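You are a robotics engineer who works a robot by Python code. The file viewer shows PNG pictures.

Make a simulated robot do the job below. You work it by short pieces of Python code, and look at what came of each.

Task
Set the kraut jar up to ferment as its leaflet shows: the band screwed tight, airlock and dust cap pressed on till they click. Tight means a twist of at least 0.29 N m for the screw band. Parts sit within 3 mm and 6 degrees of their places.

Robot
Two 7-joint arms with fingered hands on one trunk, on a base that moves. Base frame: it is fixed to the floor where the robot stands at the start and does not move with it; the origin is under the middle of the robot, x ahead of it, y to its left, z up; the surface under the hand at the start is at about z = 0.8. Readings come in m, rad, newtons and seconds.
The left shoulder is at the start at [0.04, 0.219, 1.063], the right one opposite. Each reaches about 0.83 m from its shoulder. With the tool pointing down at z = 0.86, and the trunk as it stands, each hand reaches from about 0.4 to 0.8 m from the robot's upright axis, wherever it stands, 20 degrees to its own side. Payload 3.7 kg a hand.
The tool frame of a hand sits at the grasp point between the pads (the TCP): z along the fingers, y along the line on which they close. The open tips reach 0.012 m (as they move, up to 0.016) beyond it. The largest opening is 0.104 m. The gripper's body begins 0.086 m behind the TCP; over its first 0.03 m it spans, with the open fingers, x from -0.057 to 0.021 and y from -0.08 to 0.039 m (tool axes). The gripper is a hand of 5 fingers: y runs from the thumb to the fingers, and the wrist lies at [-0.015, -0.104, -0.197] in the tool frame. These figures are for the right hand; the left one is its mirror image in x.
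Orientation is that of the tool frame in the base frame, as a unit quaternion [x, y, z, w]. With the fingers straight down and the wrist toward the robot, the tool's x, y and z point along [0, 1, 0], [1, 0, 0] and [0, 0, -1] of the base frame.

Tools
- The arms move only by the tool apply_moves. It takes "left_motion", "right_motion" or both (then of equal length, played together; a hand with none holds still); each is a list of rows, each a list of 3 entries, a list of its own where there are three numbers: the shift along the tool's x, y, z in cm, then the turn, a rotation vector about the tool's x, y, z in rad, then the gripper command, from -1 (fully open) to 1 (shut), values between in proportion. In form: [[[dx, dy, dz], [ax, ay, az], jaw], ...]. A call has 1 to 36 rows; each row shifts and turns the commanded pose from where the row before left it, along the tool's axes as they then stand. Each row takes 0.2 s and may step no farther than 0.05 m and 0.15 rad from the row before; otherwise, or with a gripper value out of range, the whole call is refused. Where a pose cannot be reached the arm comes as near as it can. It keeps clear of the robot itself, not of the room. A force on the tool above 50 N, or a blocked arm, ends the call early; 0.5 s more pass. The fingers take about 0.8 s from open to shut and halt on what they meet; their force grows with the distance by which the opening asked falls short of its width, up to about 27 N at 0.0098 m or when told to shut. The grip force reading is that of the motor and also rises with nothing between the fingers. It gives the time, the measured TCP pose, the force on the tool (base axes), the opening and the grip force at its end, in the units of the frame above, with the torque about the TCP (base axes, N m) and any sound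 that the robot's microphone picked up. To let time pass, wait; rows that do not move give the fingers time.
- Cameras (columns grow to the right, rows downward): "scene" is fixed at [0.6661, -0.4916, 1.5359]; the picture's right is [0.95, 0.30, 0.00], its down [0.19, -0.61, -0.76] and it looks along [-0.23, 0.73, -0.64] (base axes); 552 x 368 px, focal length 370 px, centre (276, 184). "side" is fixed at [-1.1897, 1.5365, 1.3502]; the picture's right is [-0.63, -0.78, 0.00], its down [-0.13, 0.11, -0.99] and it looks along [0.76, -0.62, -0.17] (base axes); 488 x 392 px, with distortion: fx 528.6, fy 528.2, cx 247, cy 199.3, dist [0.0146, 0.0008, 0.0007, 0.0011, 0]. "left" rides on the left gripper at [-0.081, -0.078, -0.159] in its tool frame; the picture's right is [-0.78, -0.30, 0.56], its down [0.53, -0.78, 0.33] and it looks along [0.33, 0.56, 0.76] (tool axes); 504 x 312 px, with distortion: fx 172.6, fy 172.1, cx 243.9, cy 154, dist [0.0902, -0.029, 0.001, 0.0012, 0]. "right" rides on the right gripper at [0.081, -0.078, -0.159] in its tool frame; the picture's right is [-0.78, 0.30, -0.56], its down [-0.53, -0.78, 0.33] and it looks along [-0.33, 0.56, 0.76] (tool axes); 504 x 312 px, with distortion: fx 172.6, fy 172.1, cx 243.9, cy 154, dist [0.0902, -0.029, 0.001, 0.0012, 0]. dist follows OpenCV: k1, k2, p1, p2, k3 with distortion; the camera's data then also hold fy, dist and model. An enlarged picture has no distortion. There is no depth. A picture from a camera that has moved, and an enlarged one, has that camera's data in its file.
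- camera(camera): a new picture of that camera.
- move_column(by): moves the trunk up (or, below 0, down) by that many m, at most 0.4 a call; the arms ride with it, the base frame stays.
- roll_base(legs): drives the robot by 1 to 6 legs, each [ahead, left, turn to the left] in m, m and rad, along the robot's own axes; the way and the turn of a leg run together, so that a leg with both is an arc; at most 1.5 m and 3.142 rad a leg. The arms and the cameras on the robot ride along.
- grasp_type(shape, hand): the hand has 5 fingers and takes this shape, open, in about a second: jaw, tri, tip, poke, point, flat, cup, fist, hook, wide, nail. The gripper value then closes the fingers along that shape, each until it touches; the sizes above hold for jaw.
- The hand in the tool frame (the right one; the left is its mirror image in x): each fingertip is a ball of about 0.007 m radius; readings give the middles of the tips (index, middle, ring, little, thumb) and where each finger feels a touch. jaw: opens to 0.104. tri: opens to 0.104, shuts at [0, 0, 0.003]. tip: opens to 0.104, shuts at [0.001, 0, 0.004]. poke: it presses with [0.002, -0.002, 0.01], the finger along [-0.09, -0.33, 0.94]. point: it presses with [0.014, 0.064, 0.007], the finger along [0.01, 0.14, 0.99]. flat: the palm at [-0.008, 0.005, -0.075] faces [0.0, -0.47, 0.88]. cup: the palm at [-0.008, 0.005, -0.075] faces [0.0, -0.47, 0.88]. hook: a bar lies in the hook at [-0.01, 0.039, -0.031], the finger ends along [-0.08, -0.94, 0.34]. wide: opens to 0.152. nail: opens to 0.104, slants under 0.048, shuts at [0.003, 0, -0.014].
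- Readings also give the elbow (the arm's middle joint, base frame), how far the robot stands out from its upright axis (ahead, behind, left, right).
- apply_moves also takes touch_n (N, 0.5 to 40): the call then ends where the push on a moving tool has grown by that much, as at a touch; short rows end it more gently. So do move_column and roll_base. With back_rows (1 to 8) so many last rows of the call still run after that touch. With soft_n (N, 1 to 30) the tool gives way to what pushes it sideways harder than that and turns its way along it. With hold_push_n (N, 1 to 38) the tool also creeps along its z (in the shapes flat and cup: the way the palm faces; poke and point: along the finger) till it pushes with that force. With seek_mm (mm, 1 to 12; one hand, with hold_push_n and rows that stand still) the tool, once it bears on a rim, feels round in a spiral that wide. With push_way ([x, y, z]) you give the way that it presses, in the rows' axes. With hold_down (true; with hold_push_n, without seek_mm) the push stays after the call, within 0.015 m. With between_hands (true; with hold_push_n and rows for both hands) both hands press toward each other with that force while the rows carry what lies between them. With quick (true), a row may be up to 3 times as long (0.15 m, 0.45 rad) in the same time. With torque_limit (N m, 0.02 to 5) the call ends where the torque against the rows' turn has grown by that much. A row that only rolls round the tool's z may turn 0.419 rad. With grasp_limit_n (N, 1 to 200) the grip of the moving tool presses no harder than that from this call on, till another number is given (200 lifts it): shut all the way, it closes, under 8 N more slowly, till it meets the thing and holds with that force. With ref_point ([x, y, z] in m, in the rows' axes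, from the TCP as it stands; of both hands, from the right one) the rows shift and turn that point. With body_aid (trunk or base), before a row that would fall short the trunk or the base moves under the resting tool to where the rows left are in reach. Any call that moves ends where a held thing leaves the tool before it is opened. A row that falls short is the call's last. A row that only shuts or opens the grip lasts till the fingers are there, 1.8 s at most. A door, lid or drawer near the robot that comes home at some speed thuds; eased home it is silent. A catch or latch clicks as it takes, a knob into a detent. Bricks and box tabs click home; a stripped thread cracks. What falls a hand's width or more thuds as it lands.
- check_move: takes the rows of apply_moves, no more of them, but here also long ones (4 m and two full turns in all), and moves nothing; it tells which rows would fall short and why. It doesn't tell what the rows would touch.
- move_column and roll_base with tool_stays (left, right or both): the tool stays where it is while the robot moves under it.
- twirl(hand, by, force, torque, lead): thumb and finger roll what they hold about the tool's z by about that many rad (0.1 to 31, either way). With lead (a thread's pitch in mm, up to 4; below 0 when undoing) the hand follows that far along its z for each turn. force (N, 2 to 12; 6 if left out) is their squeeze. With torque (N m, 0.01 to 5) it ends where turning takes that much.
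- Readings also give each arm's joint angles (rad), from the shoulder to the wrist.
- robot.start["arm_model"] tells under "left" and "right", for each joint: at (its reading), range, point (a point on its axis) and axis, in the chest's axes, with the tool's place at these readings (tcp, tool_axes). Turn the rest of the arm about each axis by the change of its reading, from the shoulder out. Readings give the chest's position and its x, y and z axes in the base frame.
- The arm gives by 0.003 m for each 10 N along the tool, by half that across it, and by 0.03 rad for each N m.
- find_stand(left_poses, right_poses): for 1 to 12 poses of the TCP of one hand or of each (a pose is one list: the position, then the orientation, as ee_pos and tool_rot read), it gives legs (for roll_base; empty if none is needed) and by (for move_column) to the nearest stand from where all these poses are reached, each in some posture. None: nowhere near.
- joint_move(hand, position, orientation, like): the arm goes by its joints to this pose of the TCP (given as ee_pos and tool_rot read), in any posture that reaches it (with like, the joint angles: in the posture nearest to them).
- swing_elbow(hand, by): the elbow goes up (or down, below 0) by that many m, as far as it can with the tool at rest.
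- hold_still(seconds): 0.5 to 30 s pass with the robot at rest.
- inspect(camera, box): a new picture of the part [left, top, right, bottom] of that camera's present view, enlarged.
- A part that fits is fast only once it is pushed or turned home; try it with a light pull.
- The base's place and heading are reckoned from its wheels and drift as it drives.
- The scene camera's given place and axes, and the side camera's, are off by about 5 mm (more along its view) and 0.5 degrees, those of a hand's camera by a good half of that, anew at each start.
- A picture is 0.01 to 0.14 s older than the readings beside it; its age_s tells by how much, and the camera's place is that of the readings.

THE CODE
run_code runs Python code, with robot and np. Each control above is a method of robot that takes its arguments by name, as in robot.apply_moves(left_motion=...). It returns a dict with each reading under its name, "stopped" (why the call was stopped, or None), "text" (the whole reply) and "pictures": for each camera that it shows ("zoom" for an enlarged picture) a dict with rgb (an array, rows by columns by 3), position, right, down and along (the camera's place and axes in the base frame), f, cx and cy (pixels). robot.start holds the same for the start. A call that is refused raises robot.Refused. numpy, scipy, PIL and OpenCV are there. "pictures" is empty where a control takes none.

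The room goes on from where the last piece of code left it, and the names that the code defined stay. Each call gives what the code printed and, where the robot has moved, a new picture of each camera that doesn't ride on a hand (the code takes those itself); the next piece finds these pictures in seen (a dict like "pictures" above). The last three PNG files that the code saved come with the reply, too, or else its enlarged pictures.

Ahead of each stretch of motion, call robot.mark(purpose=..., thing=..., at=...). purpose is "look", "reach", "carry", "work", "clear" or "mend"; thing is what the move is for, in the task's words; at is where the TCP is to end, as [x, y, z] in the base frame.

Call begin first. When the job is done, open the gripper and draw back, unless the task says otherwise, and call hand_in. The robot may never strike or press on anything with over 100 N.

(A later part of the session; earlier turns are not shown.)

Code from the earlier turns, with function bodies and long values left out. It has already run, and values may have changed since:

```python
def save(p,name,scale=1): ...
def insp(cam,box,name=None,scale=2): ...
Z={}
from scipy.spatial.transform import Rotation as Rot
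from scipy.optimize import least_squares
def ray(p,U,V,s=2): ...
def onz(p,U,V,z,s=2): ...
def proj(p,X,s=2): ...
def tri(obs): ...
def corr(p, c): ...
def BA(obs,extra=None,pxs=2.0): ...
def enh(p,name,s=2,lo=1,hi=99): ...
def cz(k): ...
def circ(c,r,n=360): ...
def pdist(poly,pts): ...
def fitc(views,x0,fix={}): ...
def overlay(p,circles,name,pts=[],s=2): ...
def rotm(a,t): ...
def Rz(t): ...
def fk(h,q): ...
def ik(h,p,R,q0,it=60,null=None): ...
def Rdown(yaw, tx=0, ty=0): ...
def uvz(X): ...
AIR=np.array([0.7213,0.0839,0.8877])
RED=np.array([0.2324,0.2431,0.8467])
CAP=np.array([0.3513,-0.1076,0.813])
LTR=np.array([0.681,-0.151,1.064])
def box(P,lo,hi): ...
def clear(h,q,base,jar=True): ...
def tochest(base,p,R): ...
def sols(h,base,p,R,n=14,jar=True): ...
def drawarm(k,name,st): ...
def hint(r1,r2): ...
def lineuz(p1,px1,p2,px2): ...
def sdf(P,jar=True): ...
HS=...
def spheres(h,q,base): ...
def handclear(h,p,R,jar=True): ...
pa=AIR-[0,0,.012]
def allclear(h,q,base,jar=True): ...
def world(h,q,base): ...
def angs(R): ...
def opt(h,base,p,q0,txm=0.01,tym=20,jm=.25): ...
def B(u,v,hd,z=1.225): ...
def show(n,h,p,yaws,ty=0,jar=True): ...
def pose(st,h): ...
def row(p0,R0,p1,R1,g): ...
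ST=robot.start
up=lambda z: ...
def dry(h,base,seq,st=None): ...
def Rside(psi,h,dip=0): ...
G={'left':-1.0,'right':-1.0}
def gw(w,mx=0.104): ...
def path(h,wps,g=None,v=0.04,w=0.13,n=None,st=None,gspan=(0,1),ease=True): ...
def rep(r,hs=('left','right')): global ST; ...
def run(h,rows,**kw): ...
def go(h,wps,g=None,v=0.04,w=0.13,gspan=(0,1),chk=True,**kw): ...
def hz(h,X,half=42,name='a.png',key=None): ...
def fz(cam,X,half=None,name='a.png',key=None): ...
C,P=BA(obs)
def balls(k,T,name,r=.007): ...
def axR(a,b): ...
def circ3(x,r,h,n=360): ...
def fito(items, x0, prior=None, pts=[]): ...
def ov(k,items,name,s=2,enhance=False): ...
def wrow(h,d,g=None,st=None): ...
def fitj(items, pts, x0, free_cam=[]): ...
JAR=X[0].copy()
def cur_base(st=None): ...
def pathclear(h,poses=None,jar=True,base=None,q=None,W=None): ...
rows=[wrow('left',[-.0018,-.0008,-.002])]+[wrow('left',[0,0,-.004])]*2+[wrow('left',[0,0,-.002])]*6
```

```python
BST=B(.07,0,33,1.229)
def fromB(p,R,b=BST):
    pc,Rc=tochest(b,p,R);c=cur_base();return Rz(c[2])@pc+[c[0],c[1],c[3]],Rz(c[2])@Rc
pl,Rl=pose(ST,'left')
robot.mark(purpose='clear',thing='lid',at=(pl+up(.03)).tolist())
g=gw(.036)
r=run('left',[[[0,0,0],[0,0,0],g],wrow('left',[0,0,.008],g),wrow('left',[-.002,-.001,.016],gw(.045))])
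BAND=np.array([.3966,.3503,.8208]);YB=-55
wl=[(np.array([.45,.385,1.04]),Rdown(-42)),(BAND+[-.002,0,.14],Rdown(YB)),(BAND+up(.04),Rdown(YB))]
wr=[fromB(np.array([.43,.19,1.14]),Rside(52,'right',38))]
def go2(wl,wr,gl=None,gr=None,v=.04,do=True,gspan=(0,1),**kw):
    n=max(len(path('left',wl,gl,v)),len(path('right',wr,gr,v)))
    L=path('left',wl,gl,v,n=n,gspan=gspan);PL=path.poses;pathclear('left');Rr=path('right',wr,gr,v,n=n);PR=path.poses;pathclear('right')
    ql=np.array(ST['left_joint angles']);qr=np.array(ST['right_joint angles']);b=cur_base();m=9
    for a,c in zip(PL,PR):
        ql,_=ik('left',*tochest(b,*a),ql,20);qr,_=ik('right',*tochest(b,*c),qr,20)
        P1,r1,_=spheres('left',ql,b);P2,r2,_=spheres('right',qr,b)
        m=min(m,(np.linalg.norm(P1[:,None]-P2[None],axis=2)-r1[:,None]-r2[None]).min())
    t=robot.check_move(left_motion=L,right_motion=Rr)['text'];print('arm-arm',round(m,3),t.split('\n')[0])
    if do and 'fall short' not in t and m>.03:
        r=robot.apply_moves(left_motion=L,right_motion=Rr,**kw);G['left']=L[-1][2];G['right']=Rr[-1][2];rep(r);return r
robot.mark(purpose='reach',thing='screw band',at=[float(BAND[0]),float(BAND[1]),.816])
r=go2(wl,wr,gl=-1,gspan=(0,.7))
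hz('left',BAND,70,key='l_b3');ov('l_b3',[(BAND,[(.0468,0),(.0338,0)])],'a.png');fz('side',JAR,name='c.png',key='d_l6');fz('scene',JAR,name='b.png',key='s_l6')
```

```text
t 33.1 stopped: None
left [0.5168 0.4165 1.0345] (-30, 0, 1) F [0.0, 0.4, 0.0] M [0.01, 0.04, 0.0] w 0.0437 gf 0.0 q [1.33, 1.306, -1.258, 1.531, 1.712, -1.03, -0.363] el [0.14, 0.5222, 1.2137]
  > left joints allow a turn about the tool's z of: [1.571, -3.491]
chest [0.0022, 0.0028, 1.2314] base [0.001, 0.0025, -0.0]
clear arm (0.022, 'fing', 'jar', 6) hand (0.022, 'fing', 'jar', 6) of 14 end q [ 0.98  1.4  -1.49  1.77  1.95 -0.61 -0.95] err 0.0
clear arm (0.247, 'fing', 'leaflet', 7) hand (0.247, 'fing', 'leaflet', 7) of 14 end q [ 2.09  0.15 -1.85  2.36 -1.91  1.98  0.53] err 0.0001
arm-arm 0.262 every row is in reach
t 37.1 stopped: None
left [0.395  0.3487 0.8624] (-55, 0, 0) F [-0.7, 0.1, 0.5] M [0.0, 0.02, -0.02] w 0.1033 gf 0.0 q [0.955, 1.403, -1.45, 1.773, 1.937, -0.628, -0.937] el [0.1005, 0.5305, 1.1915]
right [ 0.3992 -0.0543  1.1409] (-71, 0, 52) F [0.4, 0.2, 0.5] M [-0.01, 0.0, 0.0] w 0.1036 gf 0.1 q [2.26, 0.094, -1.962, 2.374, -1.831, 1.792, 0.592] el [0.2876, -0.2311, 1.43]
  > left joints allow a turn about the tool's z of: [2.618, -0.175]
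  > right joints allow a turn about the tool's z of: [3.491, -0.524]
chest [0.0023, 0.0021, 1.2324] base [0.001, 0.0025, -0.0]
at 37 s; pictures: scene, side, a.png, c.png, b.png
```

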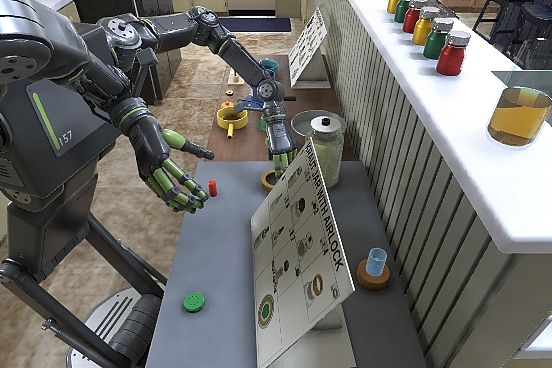

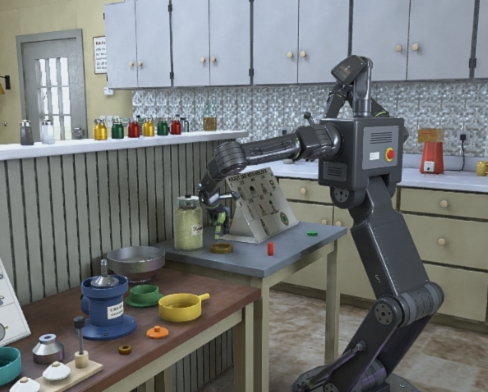

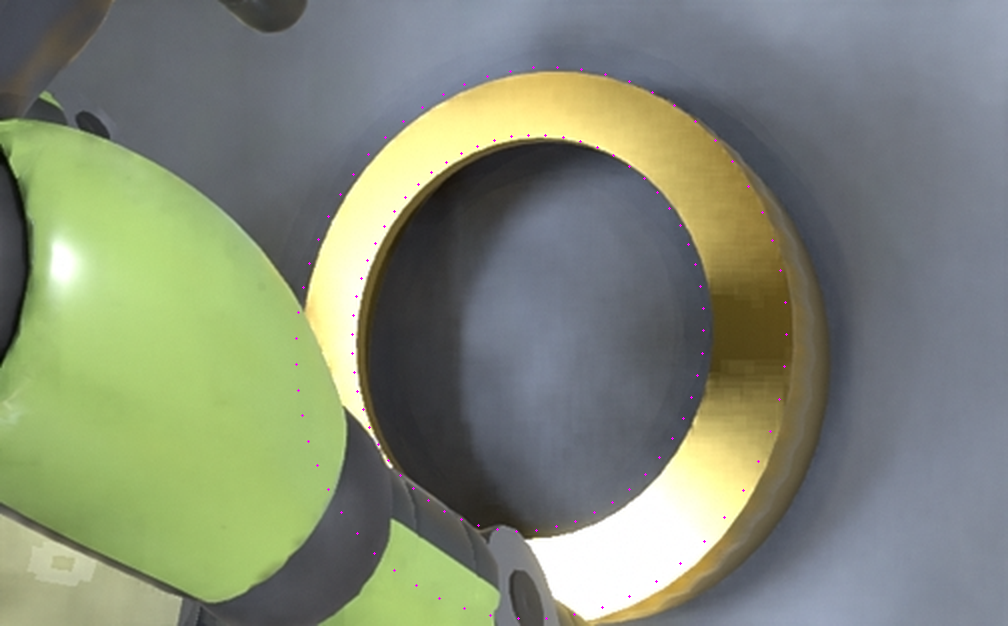

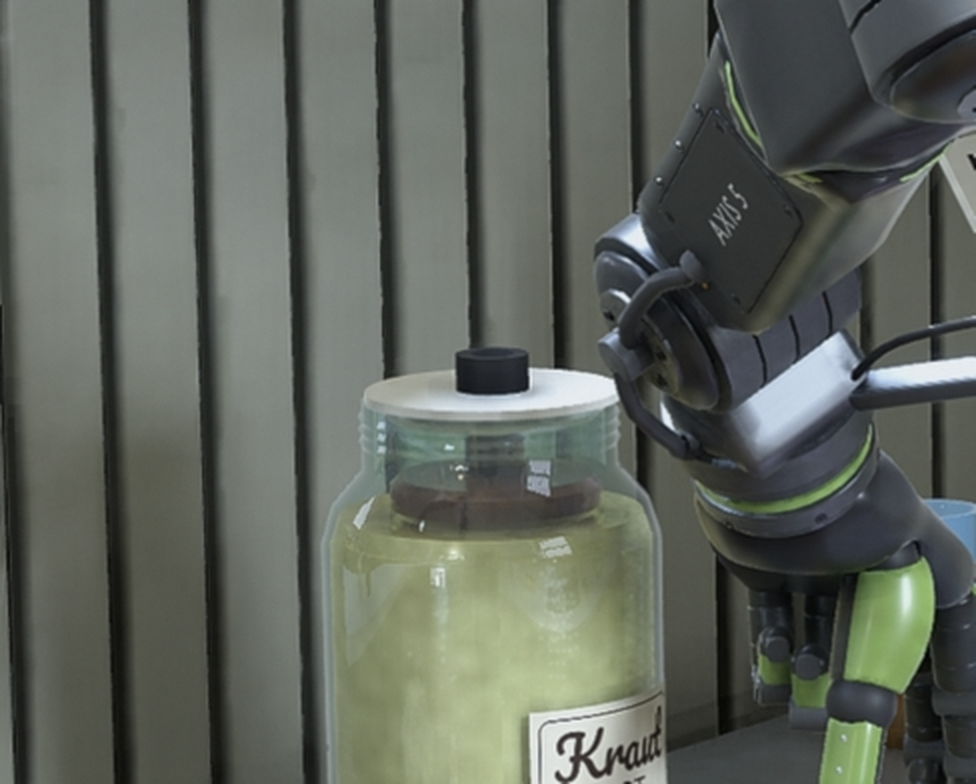

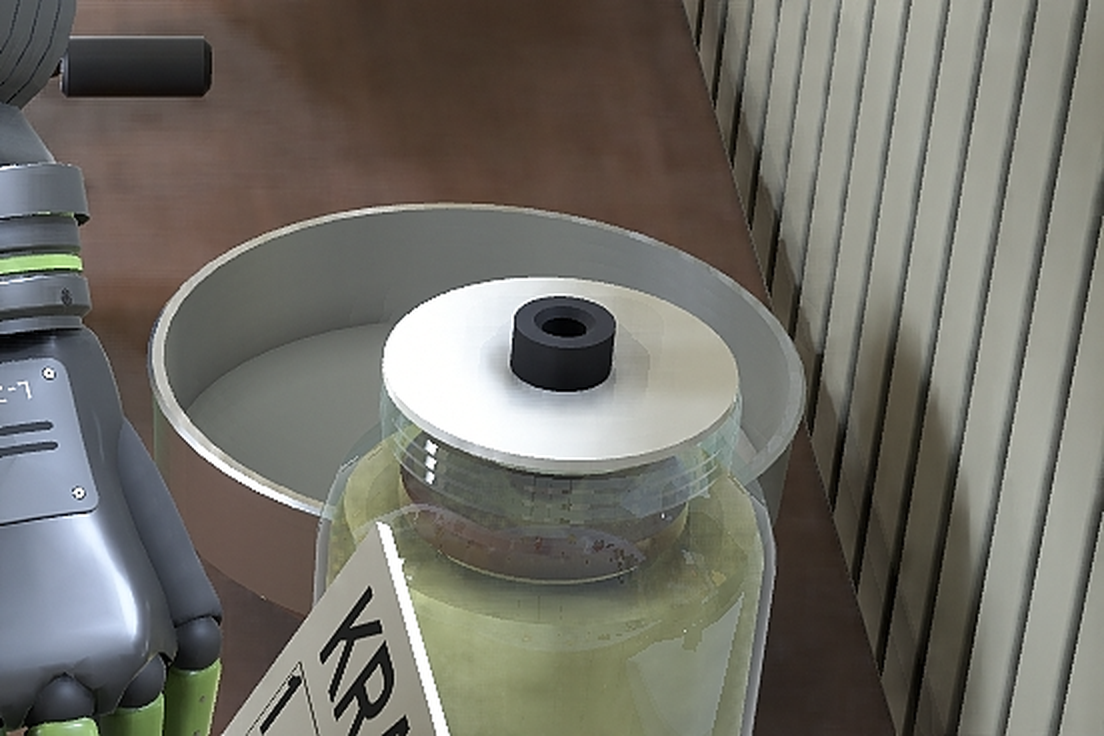

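```python
x=fito([('l_b3',.0468,0,[(306,310),(555,71),(792,330),(400,135)]),('l_b3',.0338,0,[(358,345),(545,138),(710,325),(560,533)])],np.r_[BAND,0,0],prior=[.005,.005,.002,.001,.001])
R=Rdown(YB);pg=np.array([x[0],x[1],.8160])
rows=path('left',[(pg+up(.025),R),(pg,R)],v=.015)
r=run('left',rows,touch_n=4) if False else run('left',rows)
print(r['left_fingertips'])
if abs(r['left_force'][2])<3:
    r=run('left',[[[0,0,0],[0,0,0],1.0]],grasp_limit_n=15);print(r['left_fingertips'])
hz('left',BAND,90,key='l_b4');fz('side',BAND+up(.02),name='c.png',key='d_b4');fz('scene',BAND+up(.02),name='b.png',key='s_b4')
```

```text
fit [0.3959 0.3508 0.8197] normal [0.0001 0.     1.    ] tilt deg 0.0 sd [0.3 0.2 0.5 1.  1. ] res [-0.5  0.7 -1.1 -1.4  0.   1.5 -0.2  1.  -0.2  0.1 -0.8 -0.   0.2]
t 38.3 stopped: None
left [0.3963 0.352  0.8162] (-55, 0, 0) F [0.0, 0.2, -0.1] M [-0.01, 0.03, -0.02] w 0.1033 gf 0.1 q [0.866, 1.335, -1.464, 1.677, 1.976, -0.546, -1.042] el [0.1111, 0.5209, 1.1739]
  > left joints allow a turn about the tool's z of: [2.618, -0.175]
chest [0.0025, 0.0022, 1.2324] base [0.001, 0.0025, -0.0]
[[-0.009, 0.0584, 0.0023], [0.0084, 0.0596, 0.004], [0.0245, -0.0069, -0.0558], [0.0359, -0.0071, -0.0616], [-0.0004, -0.0593, 0.0013]]
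t 39.4 stopped: None
left [0.3964 0.352  0.8167] (-55, 0, 0) F [0.3, -1.4, 0.6] M [0.01, 0.02, -0.01] w 0.0872 gf 15.1 q [0.867, 1.335, -1.464, 1.679, 1.974, -0.545, -1.04] el [0.1141, 0.524, 1.1731]
  > left_mean force: [0.27, -0.24, -0.03]
  > left_touch: [[-0.0082, 0.0473, 0.0005], [0.0076, 0.0473, 0.0032], -, -, [-0.0007, -0.046, 0.0008]]
  > right_mean force: [0.0, 0.0, -0.05]
  > left joints allow a turn about the tool's z of: [2.618, -0.175]
chest [0.0024, 0.0021, 1.2324] base [0.001, 0.0025, -0.0]
[[-0.0082, 0.0524, 0.0043], [0.0097, 0.0523, 0.0044], [0.0251, -0.0072, -0.058], [0.0359, -0.0079, -0.0639], [-0.0001, -0.051, 0.004]]
at 39 s; pictures: scene, side, a.png, c.png, b.png
```

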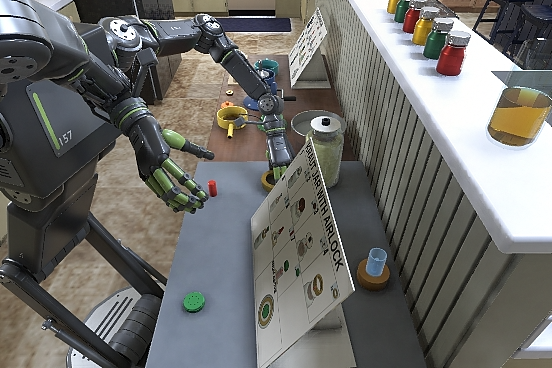

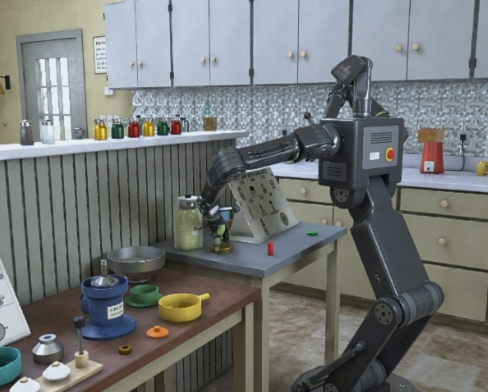

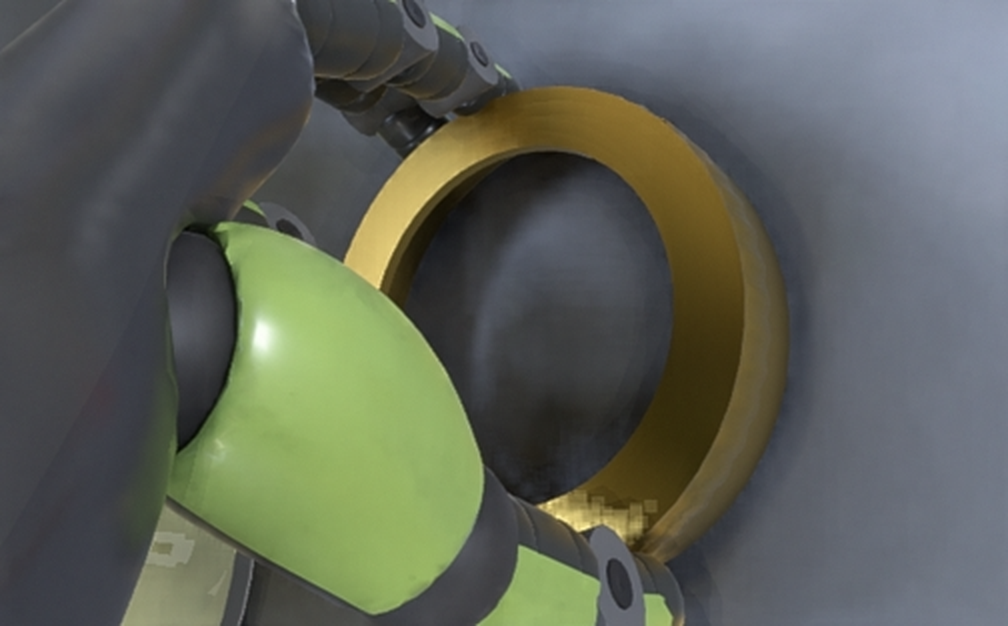

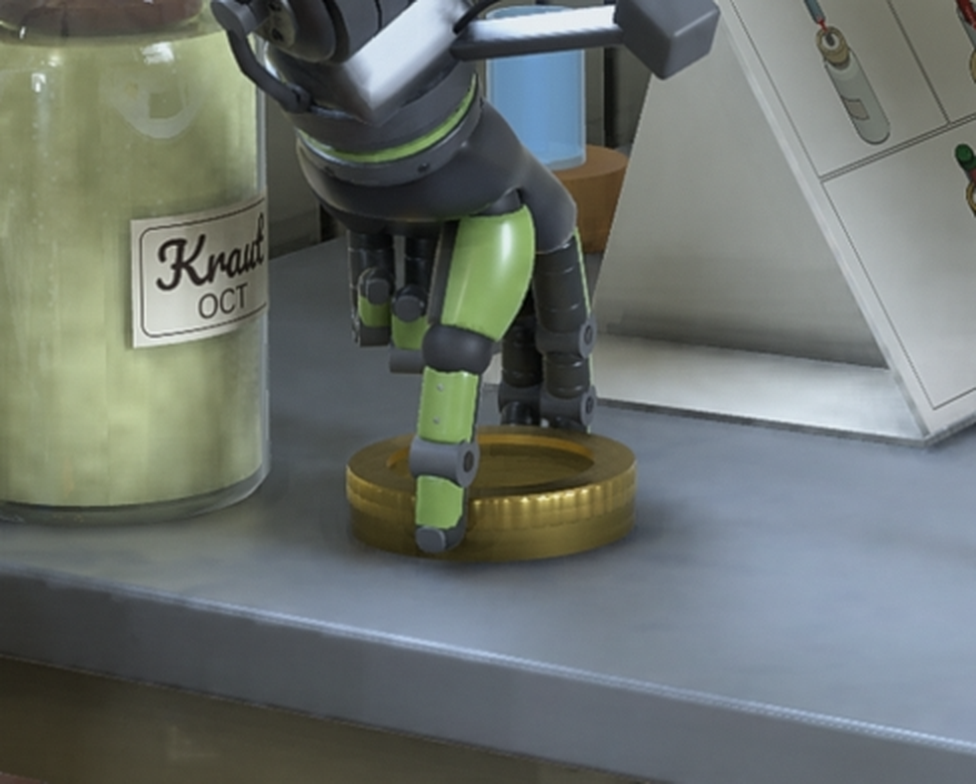

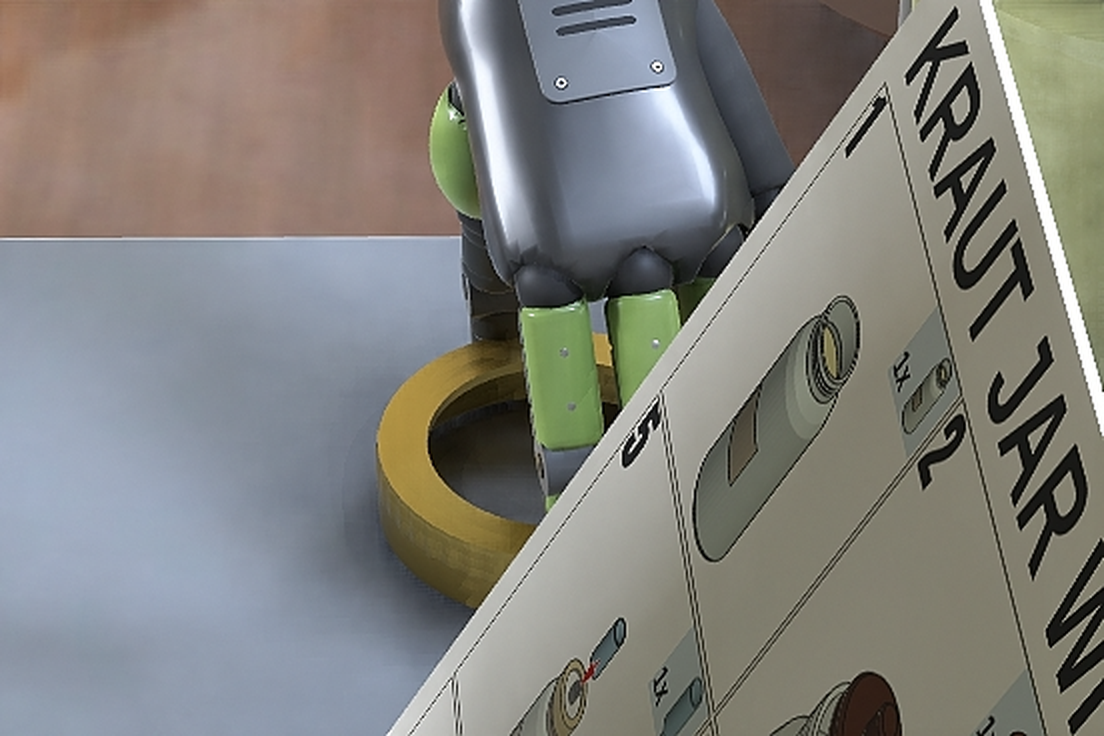

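```python
pl,Rl=pose(ST,'left')
wp=[(pl+[-.003,0,.05],Rl),(np.array([.40,.355,.99]),Rdown(-40)),(np.array([.46,.388,1.05]),Rdown(-5)),(np.array([JAR[0],JAR[1],1.052]),Rdown(28))]
rows=path('left',wp,v=.035);pathclear('left')
robot.mark(purpose='carry',thing='screw band',at=[float(JAR[0]),float(JAR[1]),1.0])
r=go('left',wp,v=.035)
if r and not r['stopped']:
    hz('left',JAR+up(.02),80,key='l_b5');STA=ST
```

```text
clear arm (0.016, 'fing', 'jar', 4) hand (0.016, 'fing', 'jar', 4) of 16 end q [ 1.31  1.24 -1.2   1.79  0.96 -1.37  1.04] err 0.0
t 43.1 stopped: None
left [0.5216 0.4182 1.0518] (28, 0, 0) F [0.0, 0.2, 0.7] M [0.0, -0.01, -0.02] w 0.0878 gf 14.8 q [1.339, 1.23, -1.218, 1.784, 0.976, -1.379, 1.044] el [0.1635, 0.5106, 1.2115]
  > left_touch: [[-0.0073, 0.0469, 0.0009], [0.0079, 0.0452, 0.0043], -, -, [-0.0004, -0.0457, 0.0003]]
  > left joints allow a turn about the tool's z of: [2.443, -2.443]
chest [0.0024, 0.0026, 1.2311] base [0.001, 0.0025, -0.0]
at 43 s; pictures: scene, side, a.png
```

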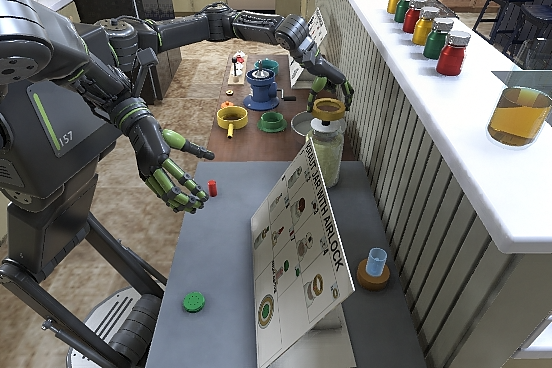

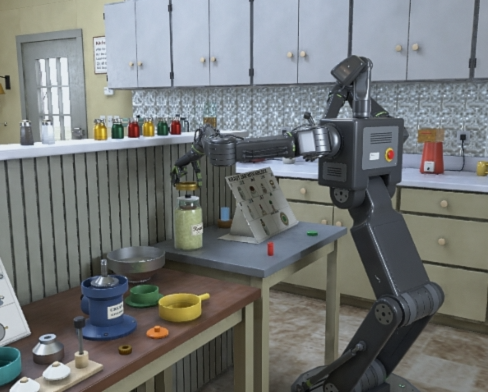

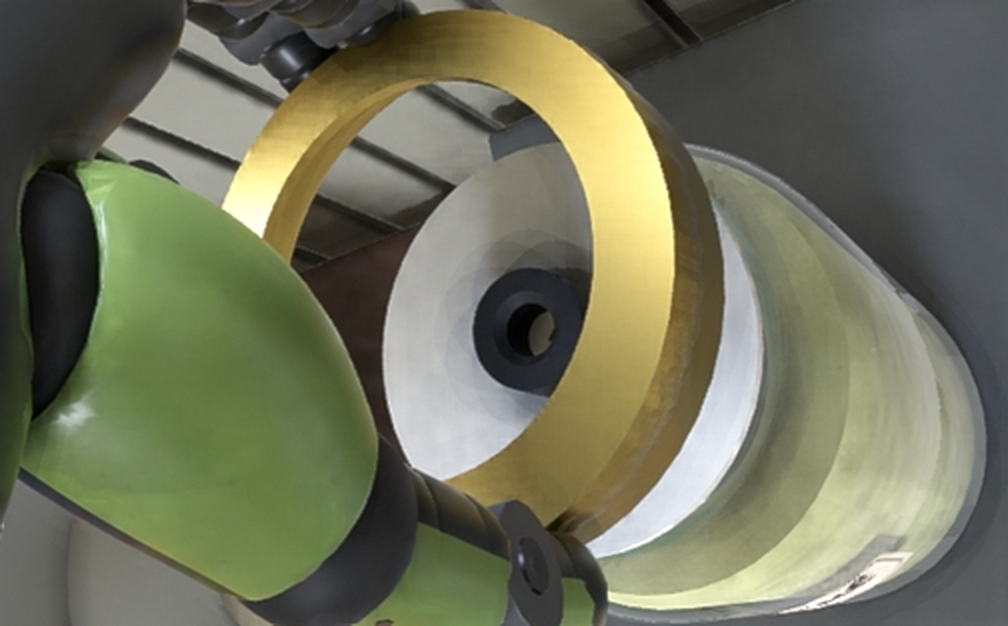

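```python
r=robot.roll_base(legs=[[0.069,0.0,0.576]],tool_stays='left');rep(r)
hz('left',JAR+up(.02),80,key='l_b6')
p=robot.camera(camera='right')['pictures']['right'];Z['r_f1']=p;save(p,'b.png',2)
fz('side',JAR+up(.02),name='c.png',key='d_b6')
```

```text
t 48.2 stopped: None
left [0.527  0.4141 1.052 ] (27, 0, 0) F [-0.3, 0.5, 0.2] M [-0.02, -0.02, 0.0] w 0.0883 gf 14.9 q [1.435, 0.475, -1.307, 1.536, 0.918, -1.372, 0.944] el [0.1567, 0.4879, 1.1964]
right [0.4318 0.187  1.1421] (-38, 0, 52) F [0.2, -0.3, -1.2] M [0.03, -0.01, 0.01] w 0.1036 gf 0.1 q [2.262, 0.091, -1.957, 2.374, -1.824, 1.796, 0.593] el [0.4322, -0.0204, 1.4297]
  > left_touch: [[-0.0072, 0.0476, 0.0005], [0.0081, 0.0457, 0.0044], -, -, [-0.0003, -0.0457, 0.0001]]
chest [0.0686, 0.0216, 1.2319] base [0.0635, 0.0198, 0.569]
at 48 s; pictures: scene, side, a.png, b.png, c.png
```

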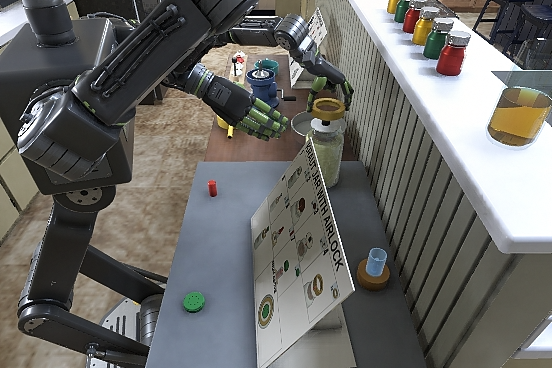

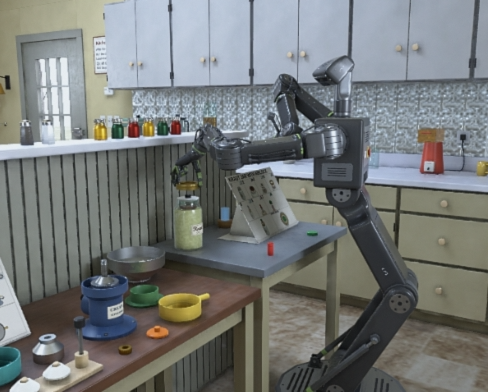

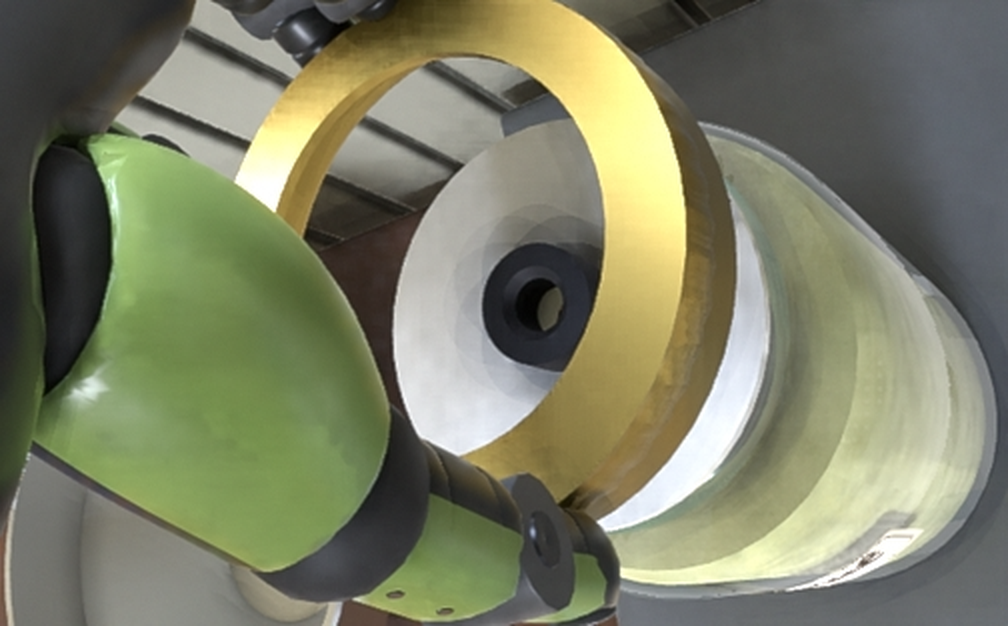

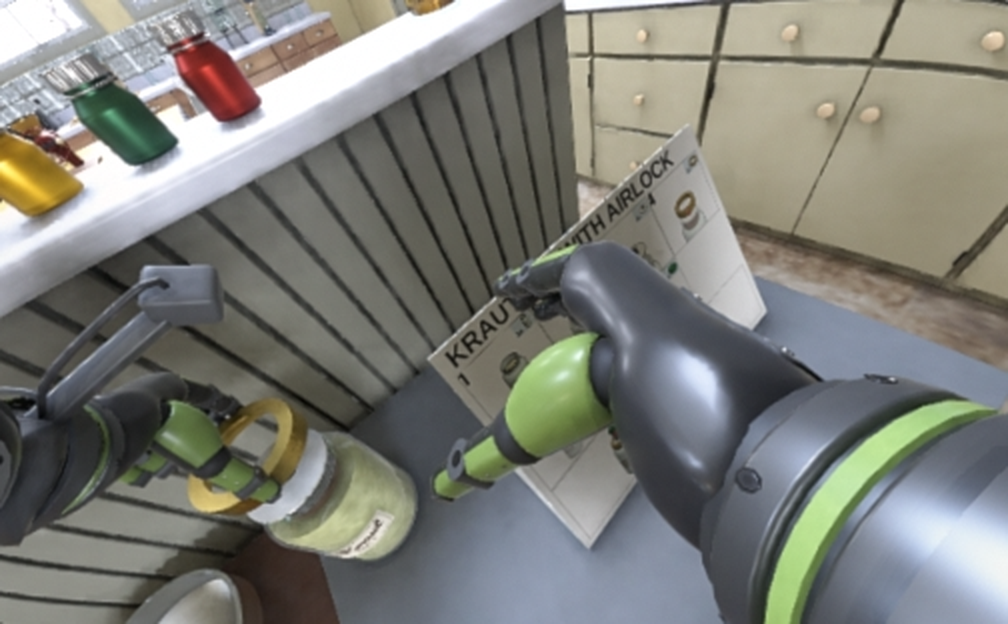

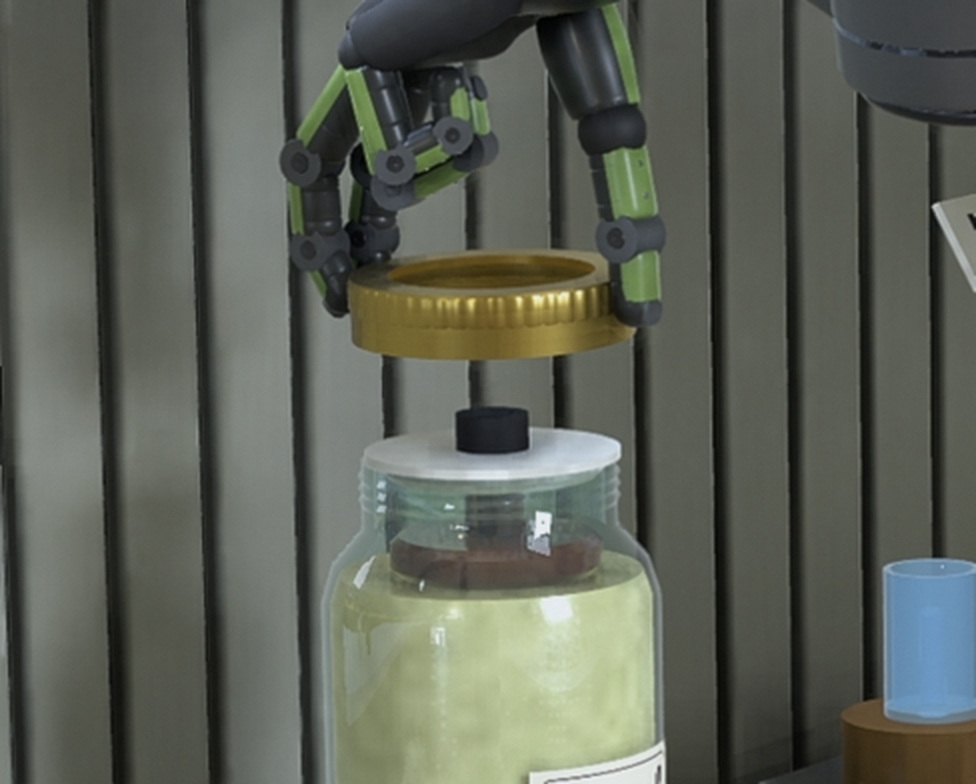

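```python
hz('right',P['leafTL'],42,'a.png','r_tl');hz('right',LTR,42,'b.png','r_tr');hz('right',P['leafBL'],42,'c.png','r_bl')
print(onz(cz('l_b5'),524,328,1.0092),onz(cz('l_b6'),534,303,1.0092))
print(tri([(cz('s_l6'),564,322),(cz('d_l6'),492,354)]))
```

```text
[0.5212 0.4194 1.0092] [0.5251 0.4162 1.0092]
(array([0.5208, 0.4175, 1.0096]), [np.float64(0.0), np.float64(0.0)])
at 48 s; pictures: a.png, b.png, c.png
```

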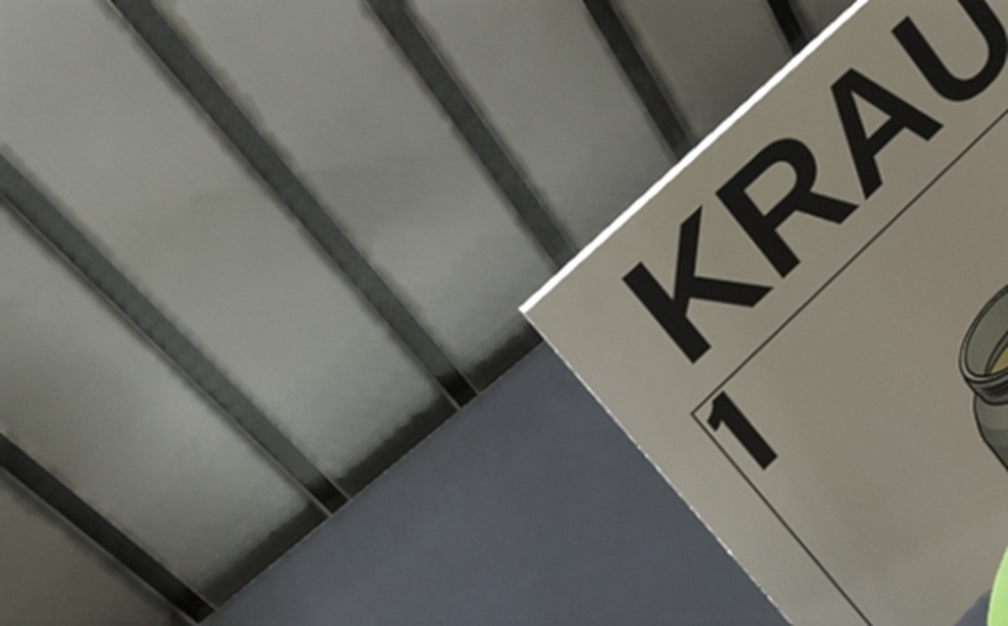

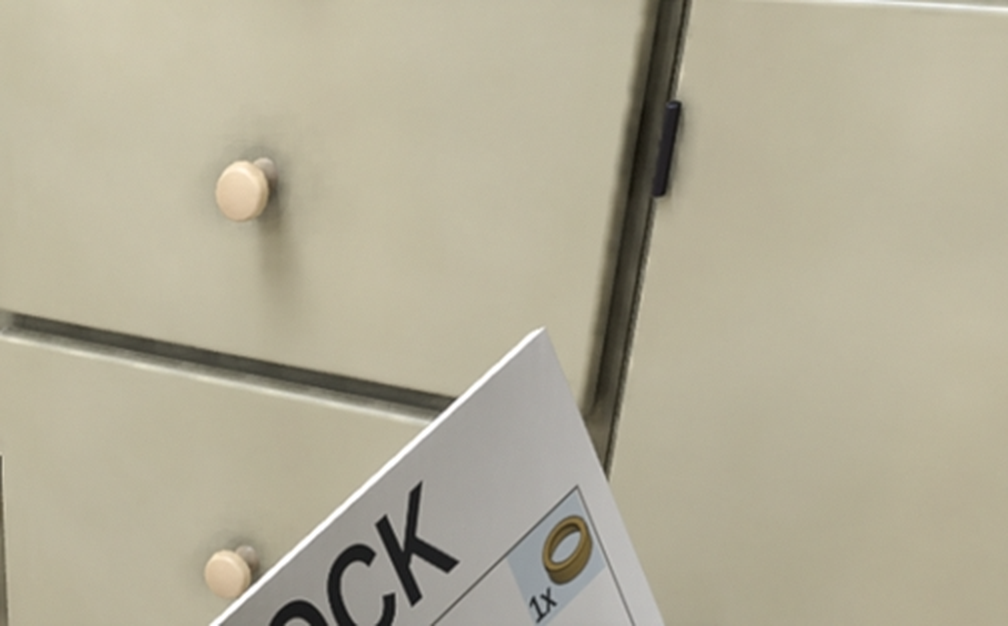

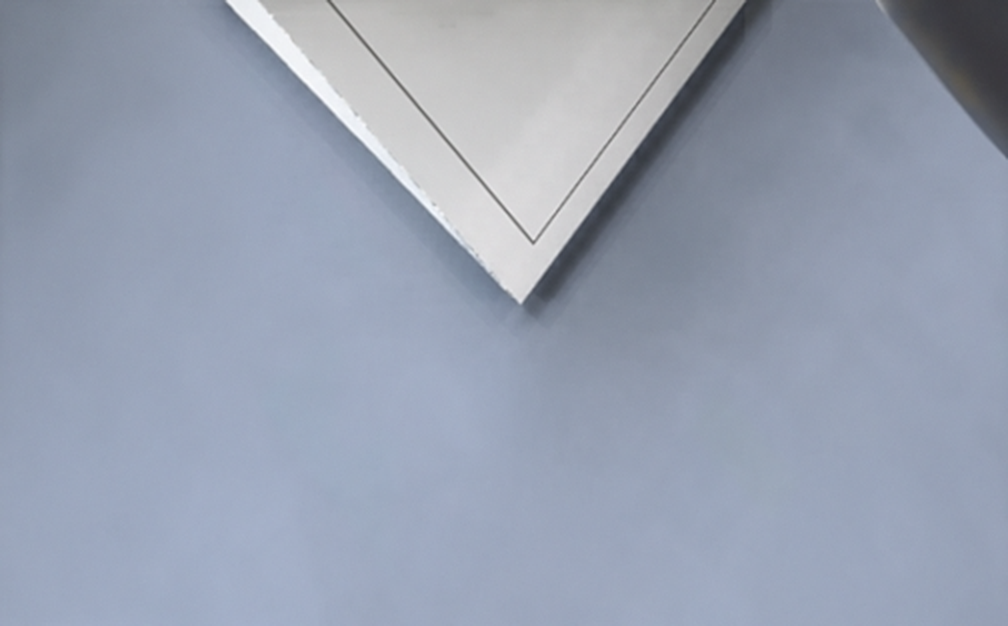

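```python
iTL,e1=tri([(cz('s_jar'),358,311),(cz('r_jar'),533,317)]);iBL,e2=tri([(cz('s_lid'),988,137),(cz('d_wr'),282,222),(cz('d_air'),646,553)])
iTR=onz(cz('s_air'),144,696,iTL[2]);print(iTL,e1,iBL,e2,iTR)
GR=np.array([.5208,.4175,1.0096])
DR=np.zeros(3)  # world = Rz(DR[2]) @ reading + DR[:2]
def drift(p,D):
    q=dict(p);R=Rz(D[2]);q['position']=R@p['position']+[D[0],D[1],0]
    for k in('right','down','along'): q[k]=R@p[k]
    return q
def fitdrift(ob):
    def f(D): return np.concatenate([(proj(drift(corr(Z[k],C[k[0]]),D),X)[0]-q)/(Z[k]['f']*2/np.linalg.norm(X-Z[k]['position']))*1000 for k,X,q in ob])
    s=least_squares(f,np.zeros(3),x_scale=.001);print(s.x,np.degrees(s.x[2]),'res mm',np.round(s.fun,1));return s.x
D1=fitdrift([('r_tl',iTL,(692,413)),('r_tr',iTR,(578,487)),('r_bl',iBL,(534,242)),('l_b6',GR,(534,303))])
D2=fitdrift([('r_tl',iTL,(692,413)),('r_tr',iTR,(578,487)),('r_bl',iBL,(534,242))])
for D in (D1,D2): print('reading->world at jar',Rz(D[2])@GR+[D[0],D[1],0]-GR,'at airlock',Rz(D[2])@AIR+[D[0],D[1],0]-AIR)
```

```text
[0.5062 0.2212 1.0372] [np.float64(0.5), np.float64(0.5)] [0.3846 0.1707 0.8113] [np.float64(0.3), np.float64(0.3), np.float64(0.5)] [ 0.6605 -0.1495  1.0372]
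[ 0.0008 -0.0032  0.0096] 0.5527141818125992 res mm [-1.2 -0.9  0.5 -2.  -0.7  0.6  0.2  1.1]
[ 0.0009 -0.002   0.0074] 0.4252354396705011 res mm [-0.9 -0.5  0.1 -2.   0.1  1. ]
reading->world at jar [-0.0032  0.0018  0.    ] at airlock [-0.      0.0037  0.    ]
reading->world at jar [-0.0022  0.0019  0.    ] at airlock [0.0003 0.0034 0.    ]
at 48 s; pictures: none, as the robot has not moved
```

```python
DR=(D1*.7+D2*.3)
def pose(st,h):
    R=Rz(DR[2]);return R@np.array(st[h+'_ee_pos'])+[DR[0],DR[1],0],R@Rot.from_quat(st[h+'_tool_rot']).as_matrix()
def cur_base(st=None):
    st=st or ST;c=Rz(DR[2])@np.array(st['chest position'])+[DR[0],DR[1],0];return (c[0],c[1],st['robot x, y, heading'][2]+DR[2],c[2])
def cz(k):
    p=corr(Z[k],C[k[0]]);return drift(p,Z[k]['DR']) if 'DR' in Z[k] else p
for k in ('l_b6','r_tl','r_tr','r_bl','r_f1'): Z[k]['DR']=DR.copy()
def hz(h,X,half=42,name='a.png',key=None):
    p=robot.camera(camera=h)['pictures'][h];q=proj(drift(corr(p,C[h[0]]),DR),X,1)[0]
    hh=half*312/504;u=np.clip(q[0],half,504-half);v=np.clip(q[1],hh,312-hh)
    z=insp(h,[int(u-half),int(v-hh),int(u+half),int(v+hh)],name);z['DR']=DR.copy()
    if key: Z[key]=z
    return z
def dry(h,base,seq):
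    p,R=pose(ST,h);rows=[]
    for p1,R1 in seq:
        if base is not None: p1,R1=fromB(p1,R1,base)
        rows.append(row(p,R,np.array(p1),R1,G[h]));p,R=np.array(p1),R1
    print(robot.check_move(**{h+'_motion':rows})['text'].split('\n'+h+' fingertips')[0])
JAR=np.array([.5213,.418,.9952])
robot.mark(purpose='reach',thing='kraut jar',at=[.521,.418,.89])
r=robot.grasp_type(shape='wide',hand='right');rep(r,('right',));print(r['right_fingertips']);G['right']=-1
fz('scene',pose(ST,'right')[0],70,name='b.png');print(cur_base())
```

```text
t 49.1 stopped: None
right [0.4311 0.1877 1.1421] (-38, 0, 52) F [0.6, -0.9, 0.0] M [-0.02, 0.03, -0.01] w 0.1497 gf 0.0 q [2.262, 0.091, -1.957, 2.372, -1.826, 1.796, 0.593] el [0.4322, -0.0204, 1.4297]
  > left_touch: [[-0.0066, 0.0471, 0.0014], [0.0083, 0.0457, 0.0047], -, -, [0.0, -0.0452, -0.0003]]
chest [0.0685, 0.0215, 1.2319] base [0.0634, 0.0197, 0.569]
[[0.0069, 0.0819, -0.0129], [-0.0101, 0.0807, -0.0125], [-0.028, 0.0787, -0.0146], [-0.0434, 0.0722, -0.0321], [0.0009, -0.0825, -0.0142]]
(np.float64(0.06914828200031022), np.float64(0.019264352376411498), np.float64(0.5779792051620922), np.float64(1.2319))
at 49 s; pictures: scene, side, b.png
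```

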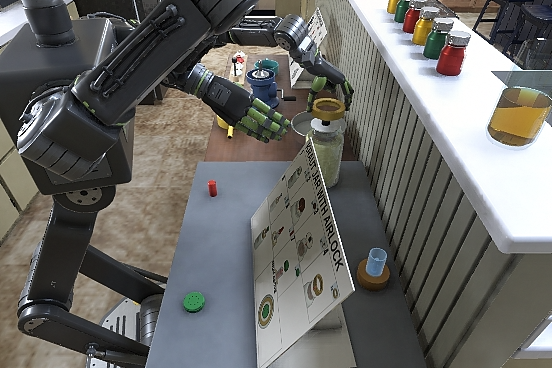

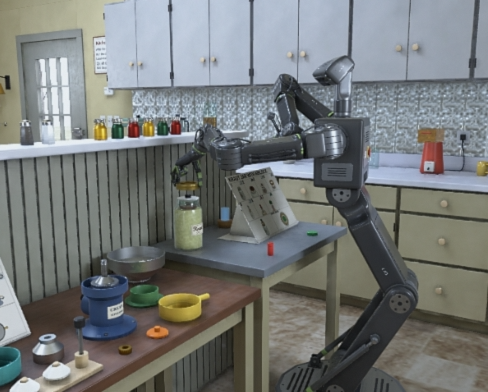

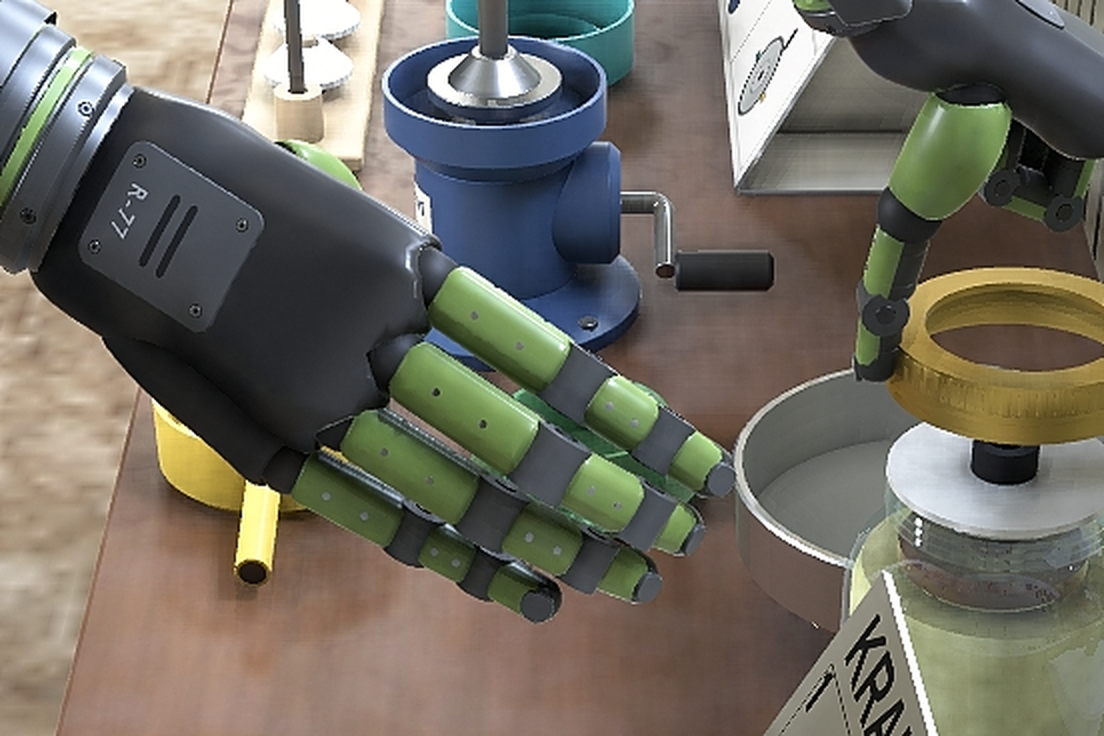

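```python
HS0=list(HS[:7])
HTRI=HS0+[(-.01,.05,-.035,.012,'fing'),(.008,.05,-.035,.012,'fing'),(-.048,.03,-.04,.011,'fing'),(0,-.045,-.05,.014,'thumb')]
HWIDE=HS0+[(x,y,z,.011,'fing') for x in (.008,-.012,-.03) for y,z in ((.082,-.013),(.06,-.04),(.04,-.062))]+[(-.045,.072,-.032,.01,'fing'),(-.047,.05,-.055,.011,'fing'),(0,-.082,-.014,.01,'thumb'),(0,-.07,-.045,.012,'thumb'),(0,-.055,-.08,.018,'thumb')]
HM={'left':HTRI,'right':HWIDE}
def spheres(h,q,base):
    pp,RR,pts,axs=fk(h,q);B=Rz(base[2]);o=np.array([base[0],base[1],base[3]])
    S=[];mx=1 if h=='right' else -1
    sh,el,wr=pts[1],pts[3],pts[5]
    for t in (.3,.55,.8): S.append((sh+(el-sh)*t,.052,'upper'))
    for t in (-.02,.02): S.append((el+axs[3]*t,.055,'elbow'))
    for t in (0,.25,.5,.75): S.append((pts[4]+(wr-pts[4])*t,.042,'fore'))
    for t in (-.02,.02): S.append((wr+axs[5]*t,.036,'wrist'))
    for x,y,z,r,n in HM[h]: S.append((pp+RR@np.array([x*mx,y,z]),r,n))
    return np.array([B@s[0]+o for s in S]),np.array([s[1] for s in S]),[s[2] for s in S]
def handclear(h,p,R,jar=True):
    mx=1 if h=='right' else -1
    L=HM[h]+[(-.015,-.1045,-.197,.048,'wrist')]
    Pn=np.array([p+R@np.array([x*mx,y,z]) for x,y,z,r,n in L]);r=np.array([l[3] for l in L]);D=sdf(Pn,jar);best=(9,'','')
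    for k,dv in D.items():
        i=(dv-r).argmin()
        if dv[i]-r[i]<best[0]: best=(round(float(dv[i]-r[i]),3),L[i][4],k)
    return best
sdf0=sdf
def sdf(P,jar=True):
    D=sdf0(P,jar);D['red']=np.maximum(np.linalg.norm(P[...,:2]-RED[:2],axis=-1)-.012,P[...,2]-.847);return D
for psi in (52,56):
  Rh=Rside(psi,'right',14);ph=np.array([JAR[0],JAR[1],.895])
  for via in ([.385,.275,1.075],[.40,.29,1.09],[.39,.30,1.04]):
    wr=[(np.array(via),Rside(psi,'right',30)),(ph-.105*Rh[:,2]+up(.025),Rside(psi,'right',17)),(ph-.05*Rh[:,2],Rh),(ph,Rh)]
    rows=path('right',wr);print(psi,via);pathclear('right',jar=False);print([handclear('right',*pp)[0] for pp in path.poses]);print(robot.check_move(right_motion=rows)['text'].split('\n')[0])
```

```text
52 [0.385, 0.275, 1.075]
clear arm (0.014, 'fing', 'leaflet', 5) hand (0.015, 'fing', 'leaflet', 5) of 12 end q [ 1.21 -0.37 -2.37  0.87 -2.77  1.51  0.56] err 0.009
[0.09, 0.084, 0.072, 0.053, 0.028, 0.015, 0.025, 0.042, 0.048, 0.028, 0.01, 0.003]
every row is in reach
52 [0.4, 0.29, 1.09]
clear arm (0.017, 'fing', 'leaflet', 5) hand (0.018, 'fing', 'leaflet', 5) of 12 end q [ 1.21 -0.37 -2.37  0.87 -2.77  1.51  0.56] err 0.009
[0.087, 0.076, 0.061, 0.046, 0.026, 0.018, 0.026, 0.042, 0.049, 0.028, 0.01, 0.003]
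every row is in reach
52 [0.39, 0.3, 1.04]
clear arm (0.023, 'fing', 'leaflet', 5) hand (0.024, 'fing', 'leaflet', 5) of 12 end q [ 1.21 -0.37 -2.37  0.87 -2.77  1.51  0.56] err 0.009
[0.088, 0.077, 0.062, 0.045, 0.034, 0.024, 0.027, 0.042, 0.049, 0.028, 0.01, 0.003]
every row is in reach
56 [0.385, 0.275, 1.075]
clear arm (0.01, 'fing', 'leaflet', 5) hand (0.01, 'fing', 'leaflet', 5) of 12 end q [ 1.28 -0.37 -2.47  0.96 -2.72  1.47  0.64] err 0.0042
[0.089, 0.081, 0.067, 0.048, 0.023, 0.01, 0.017, 0.032, 0.049, 0.028, 0.01, 0.003]
every row is in reach
56 [0.4, 0.29, 1.09]
clear arm (0.013, 'fing', 'leaflet', 5) hand (0.013, 'fing', 'leaflet', 5) of 12 end q [ 1.28 -0.37 -2.47  0.96 -2.72  1.47  0.64] err 0.0042
[0.086, 0.073, 0.057, 0.041, 0.022, 0.013, 0.019, 0.032, 0.049, 0.028, 0.01, 0.003]
every row is in reach
56 [0.39, 0.3, 1.04]
clear arm (0.021, 'fing', 'leaflet', 5) hand (0.021, 'fing', 'leaflet', 5) of 12 end q [ 1.28 -0.37 -2.47  0.96 -2.72  1.47  0.64] err 0.0042
[0.087, 0.075, 0.058, 0.041, 0.031, 0.021, 0.022, 0.032, 0.049, 0.028, 0.01, 0.003]
every row is in reach
at 49 s; pictures: scene, side
```

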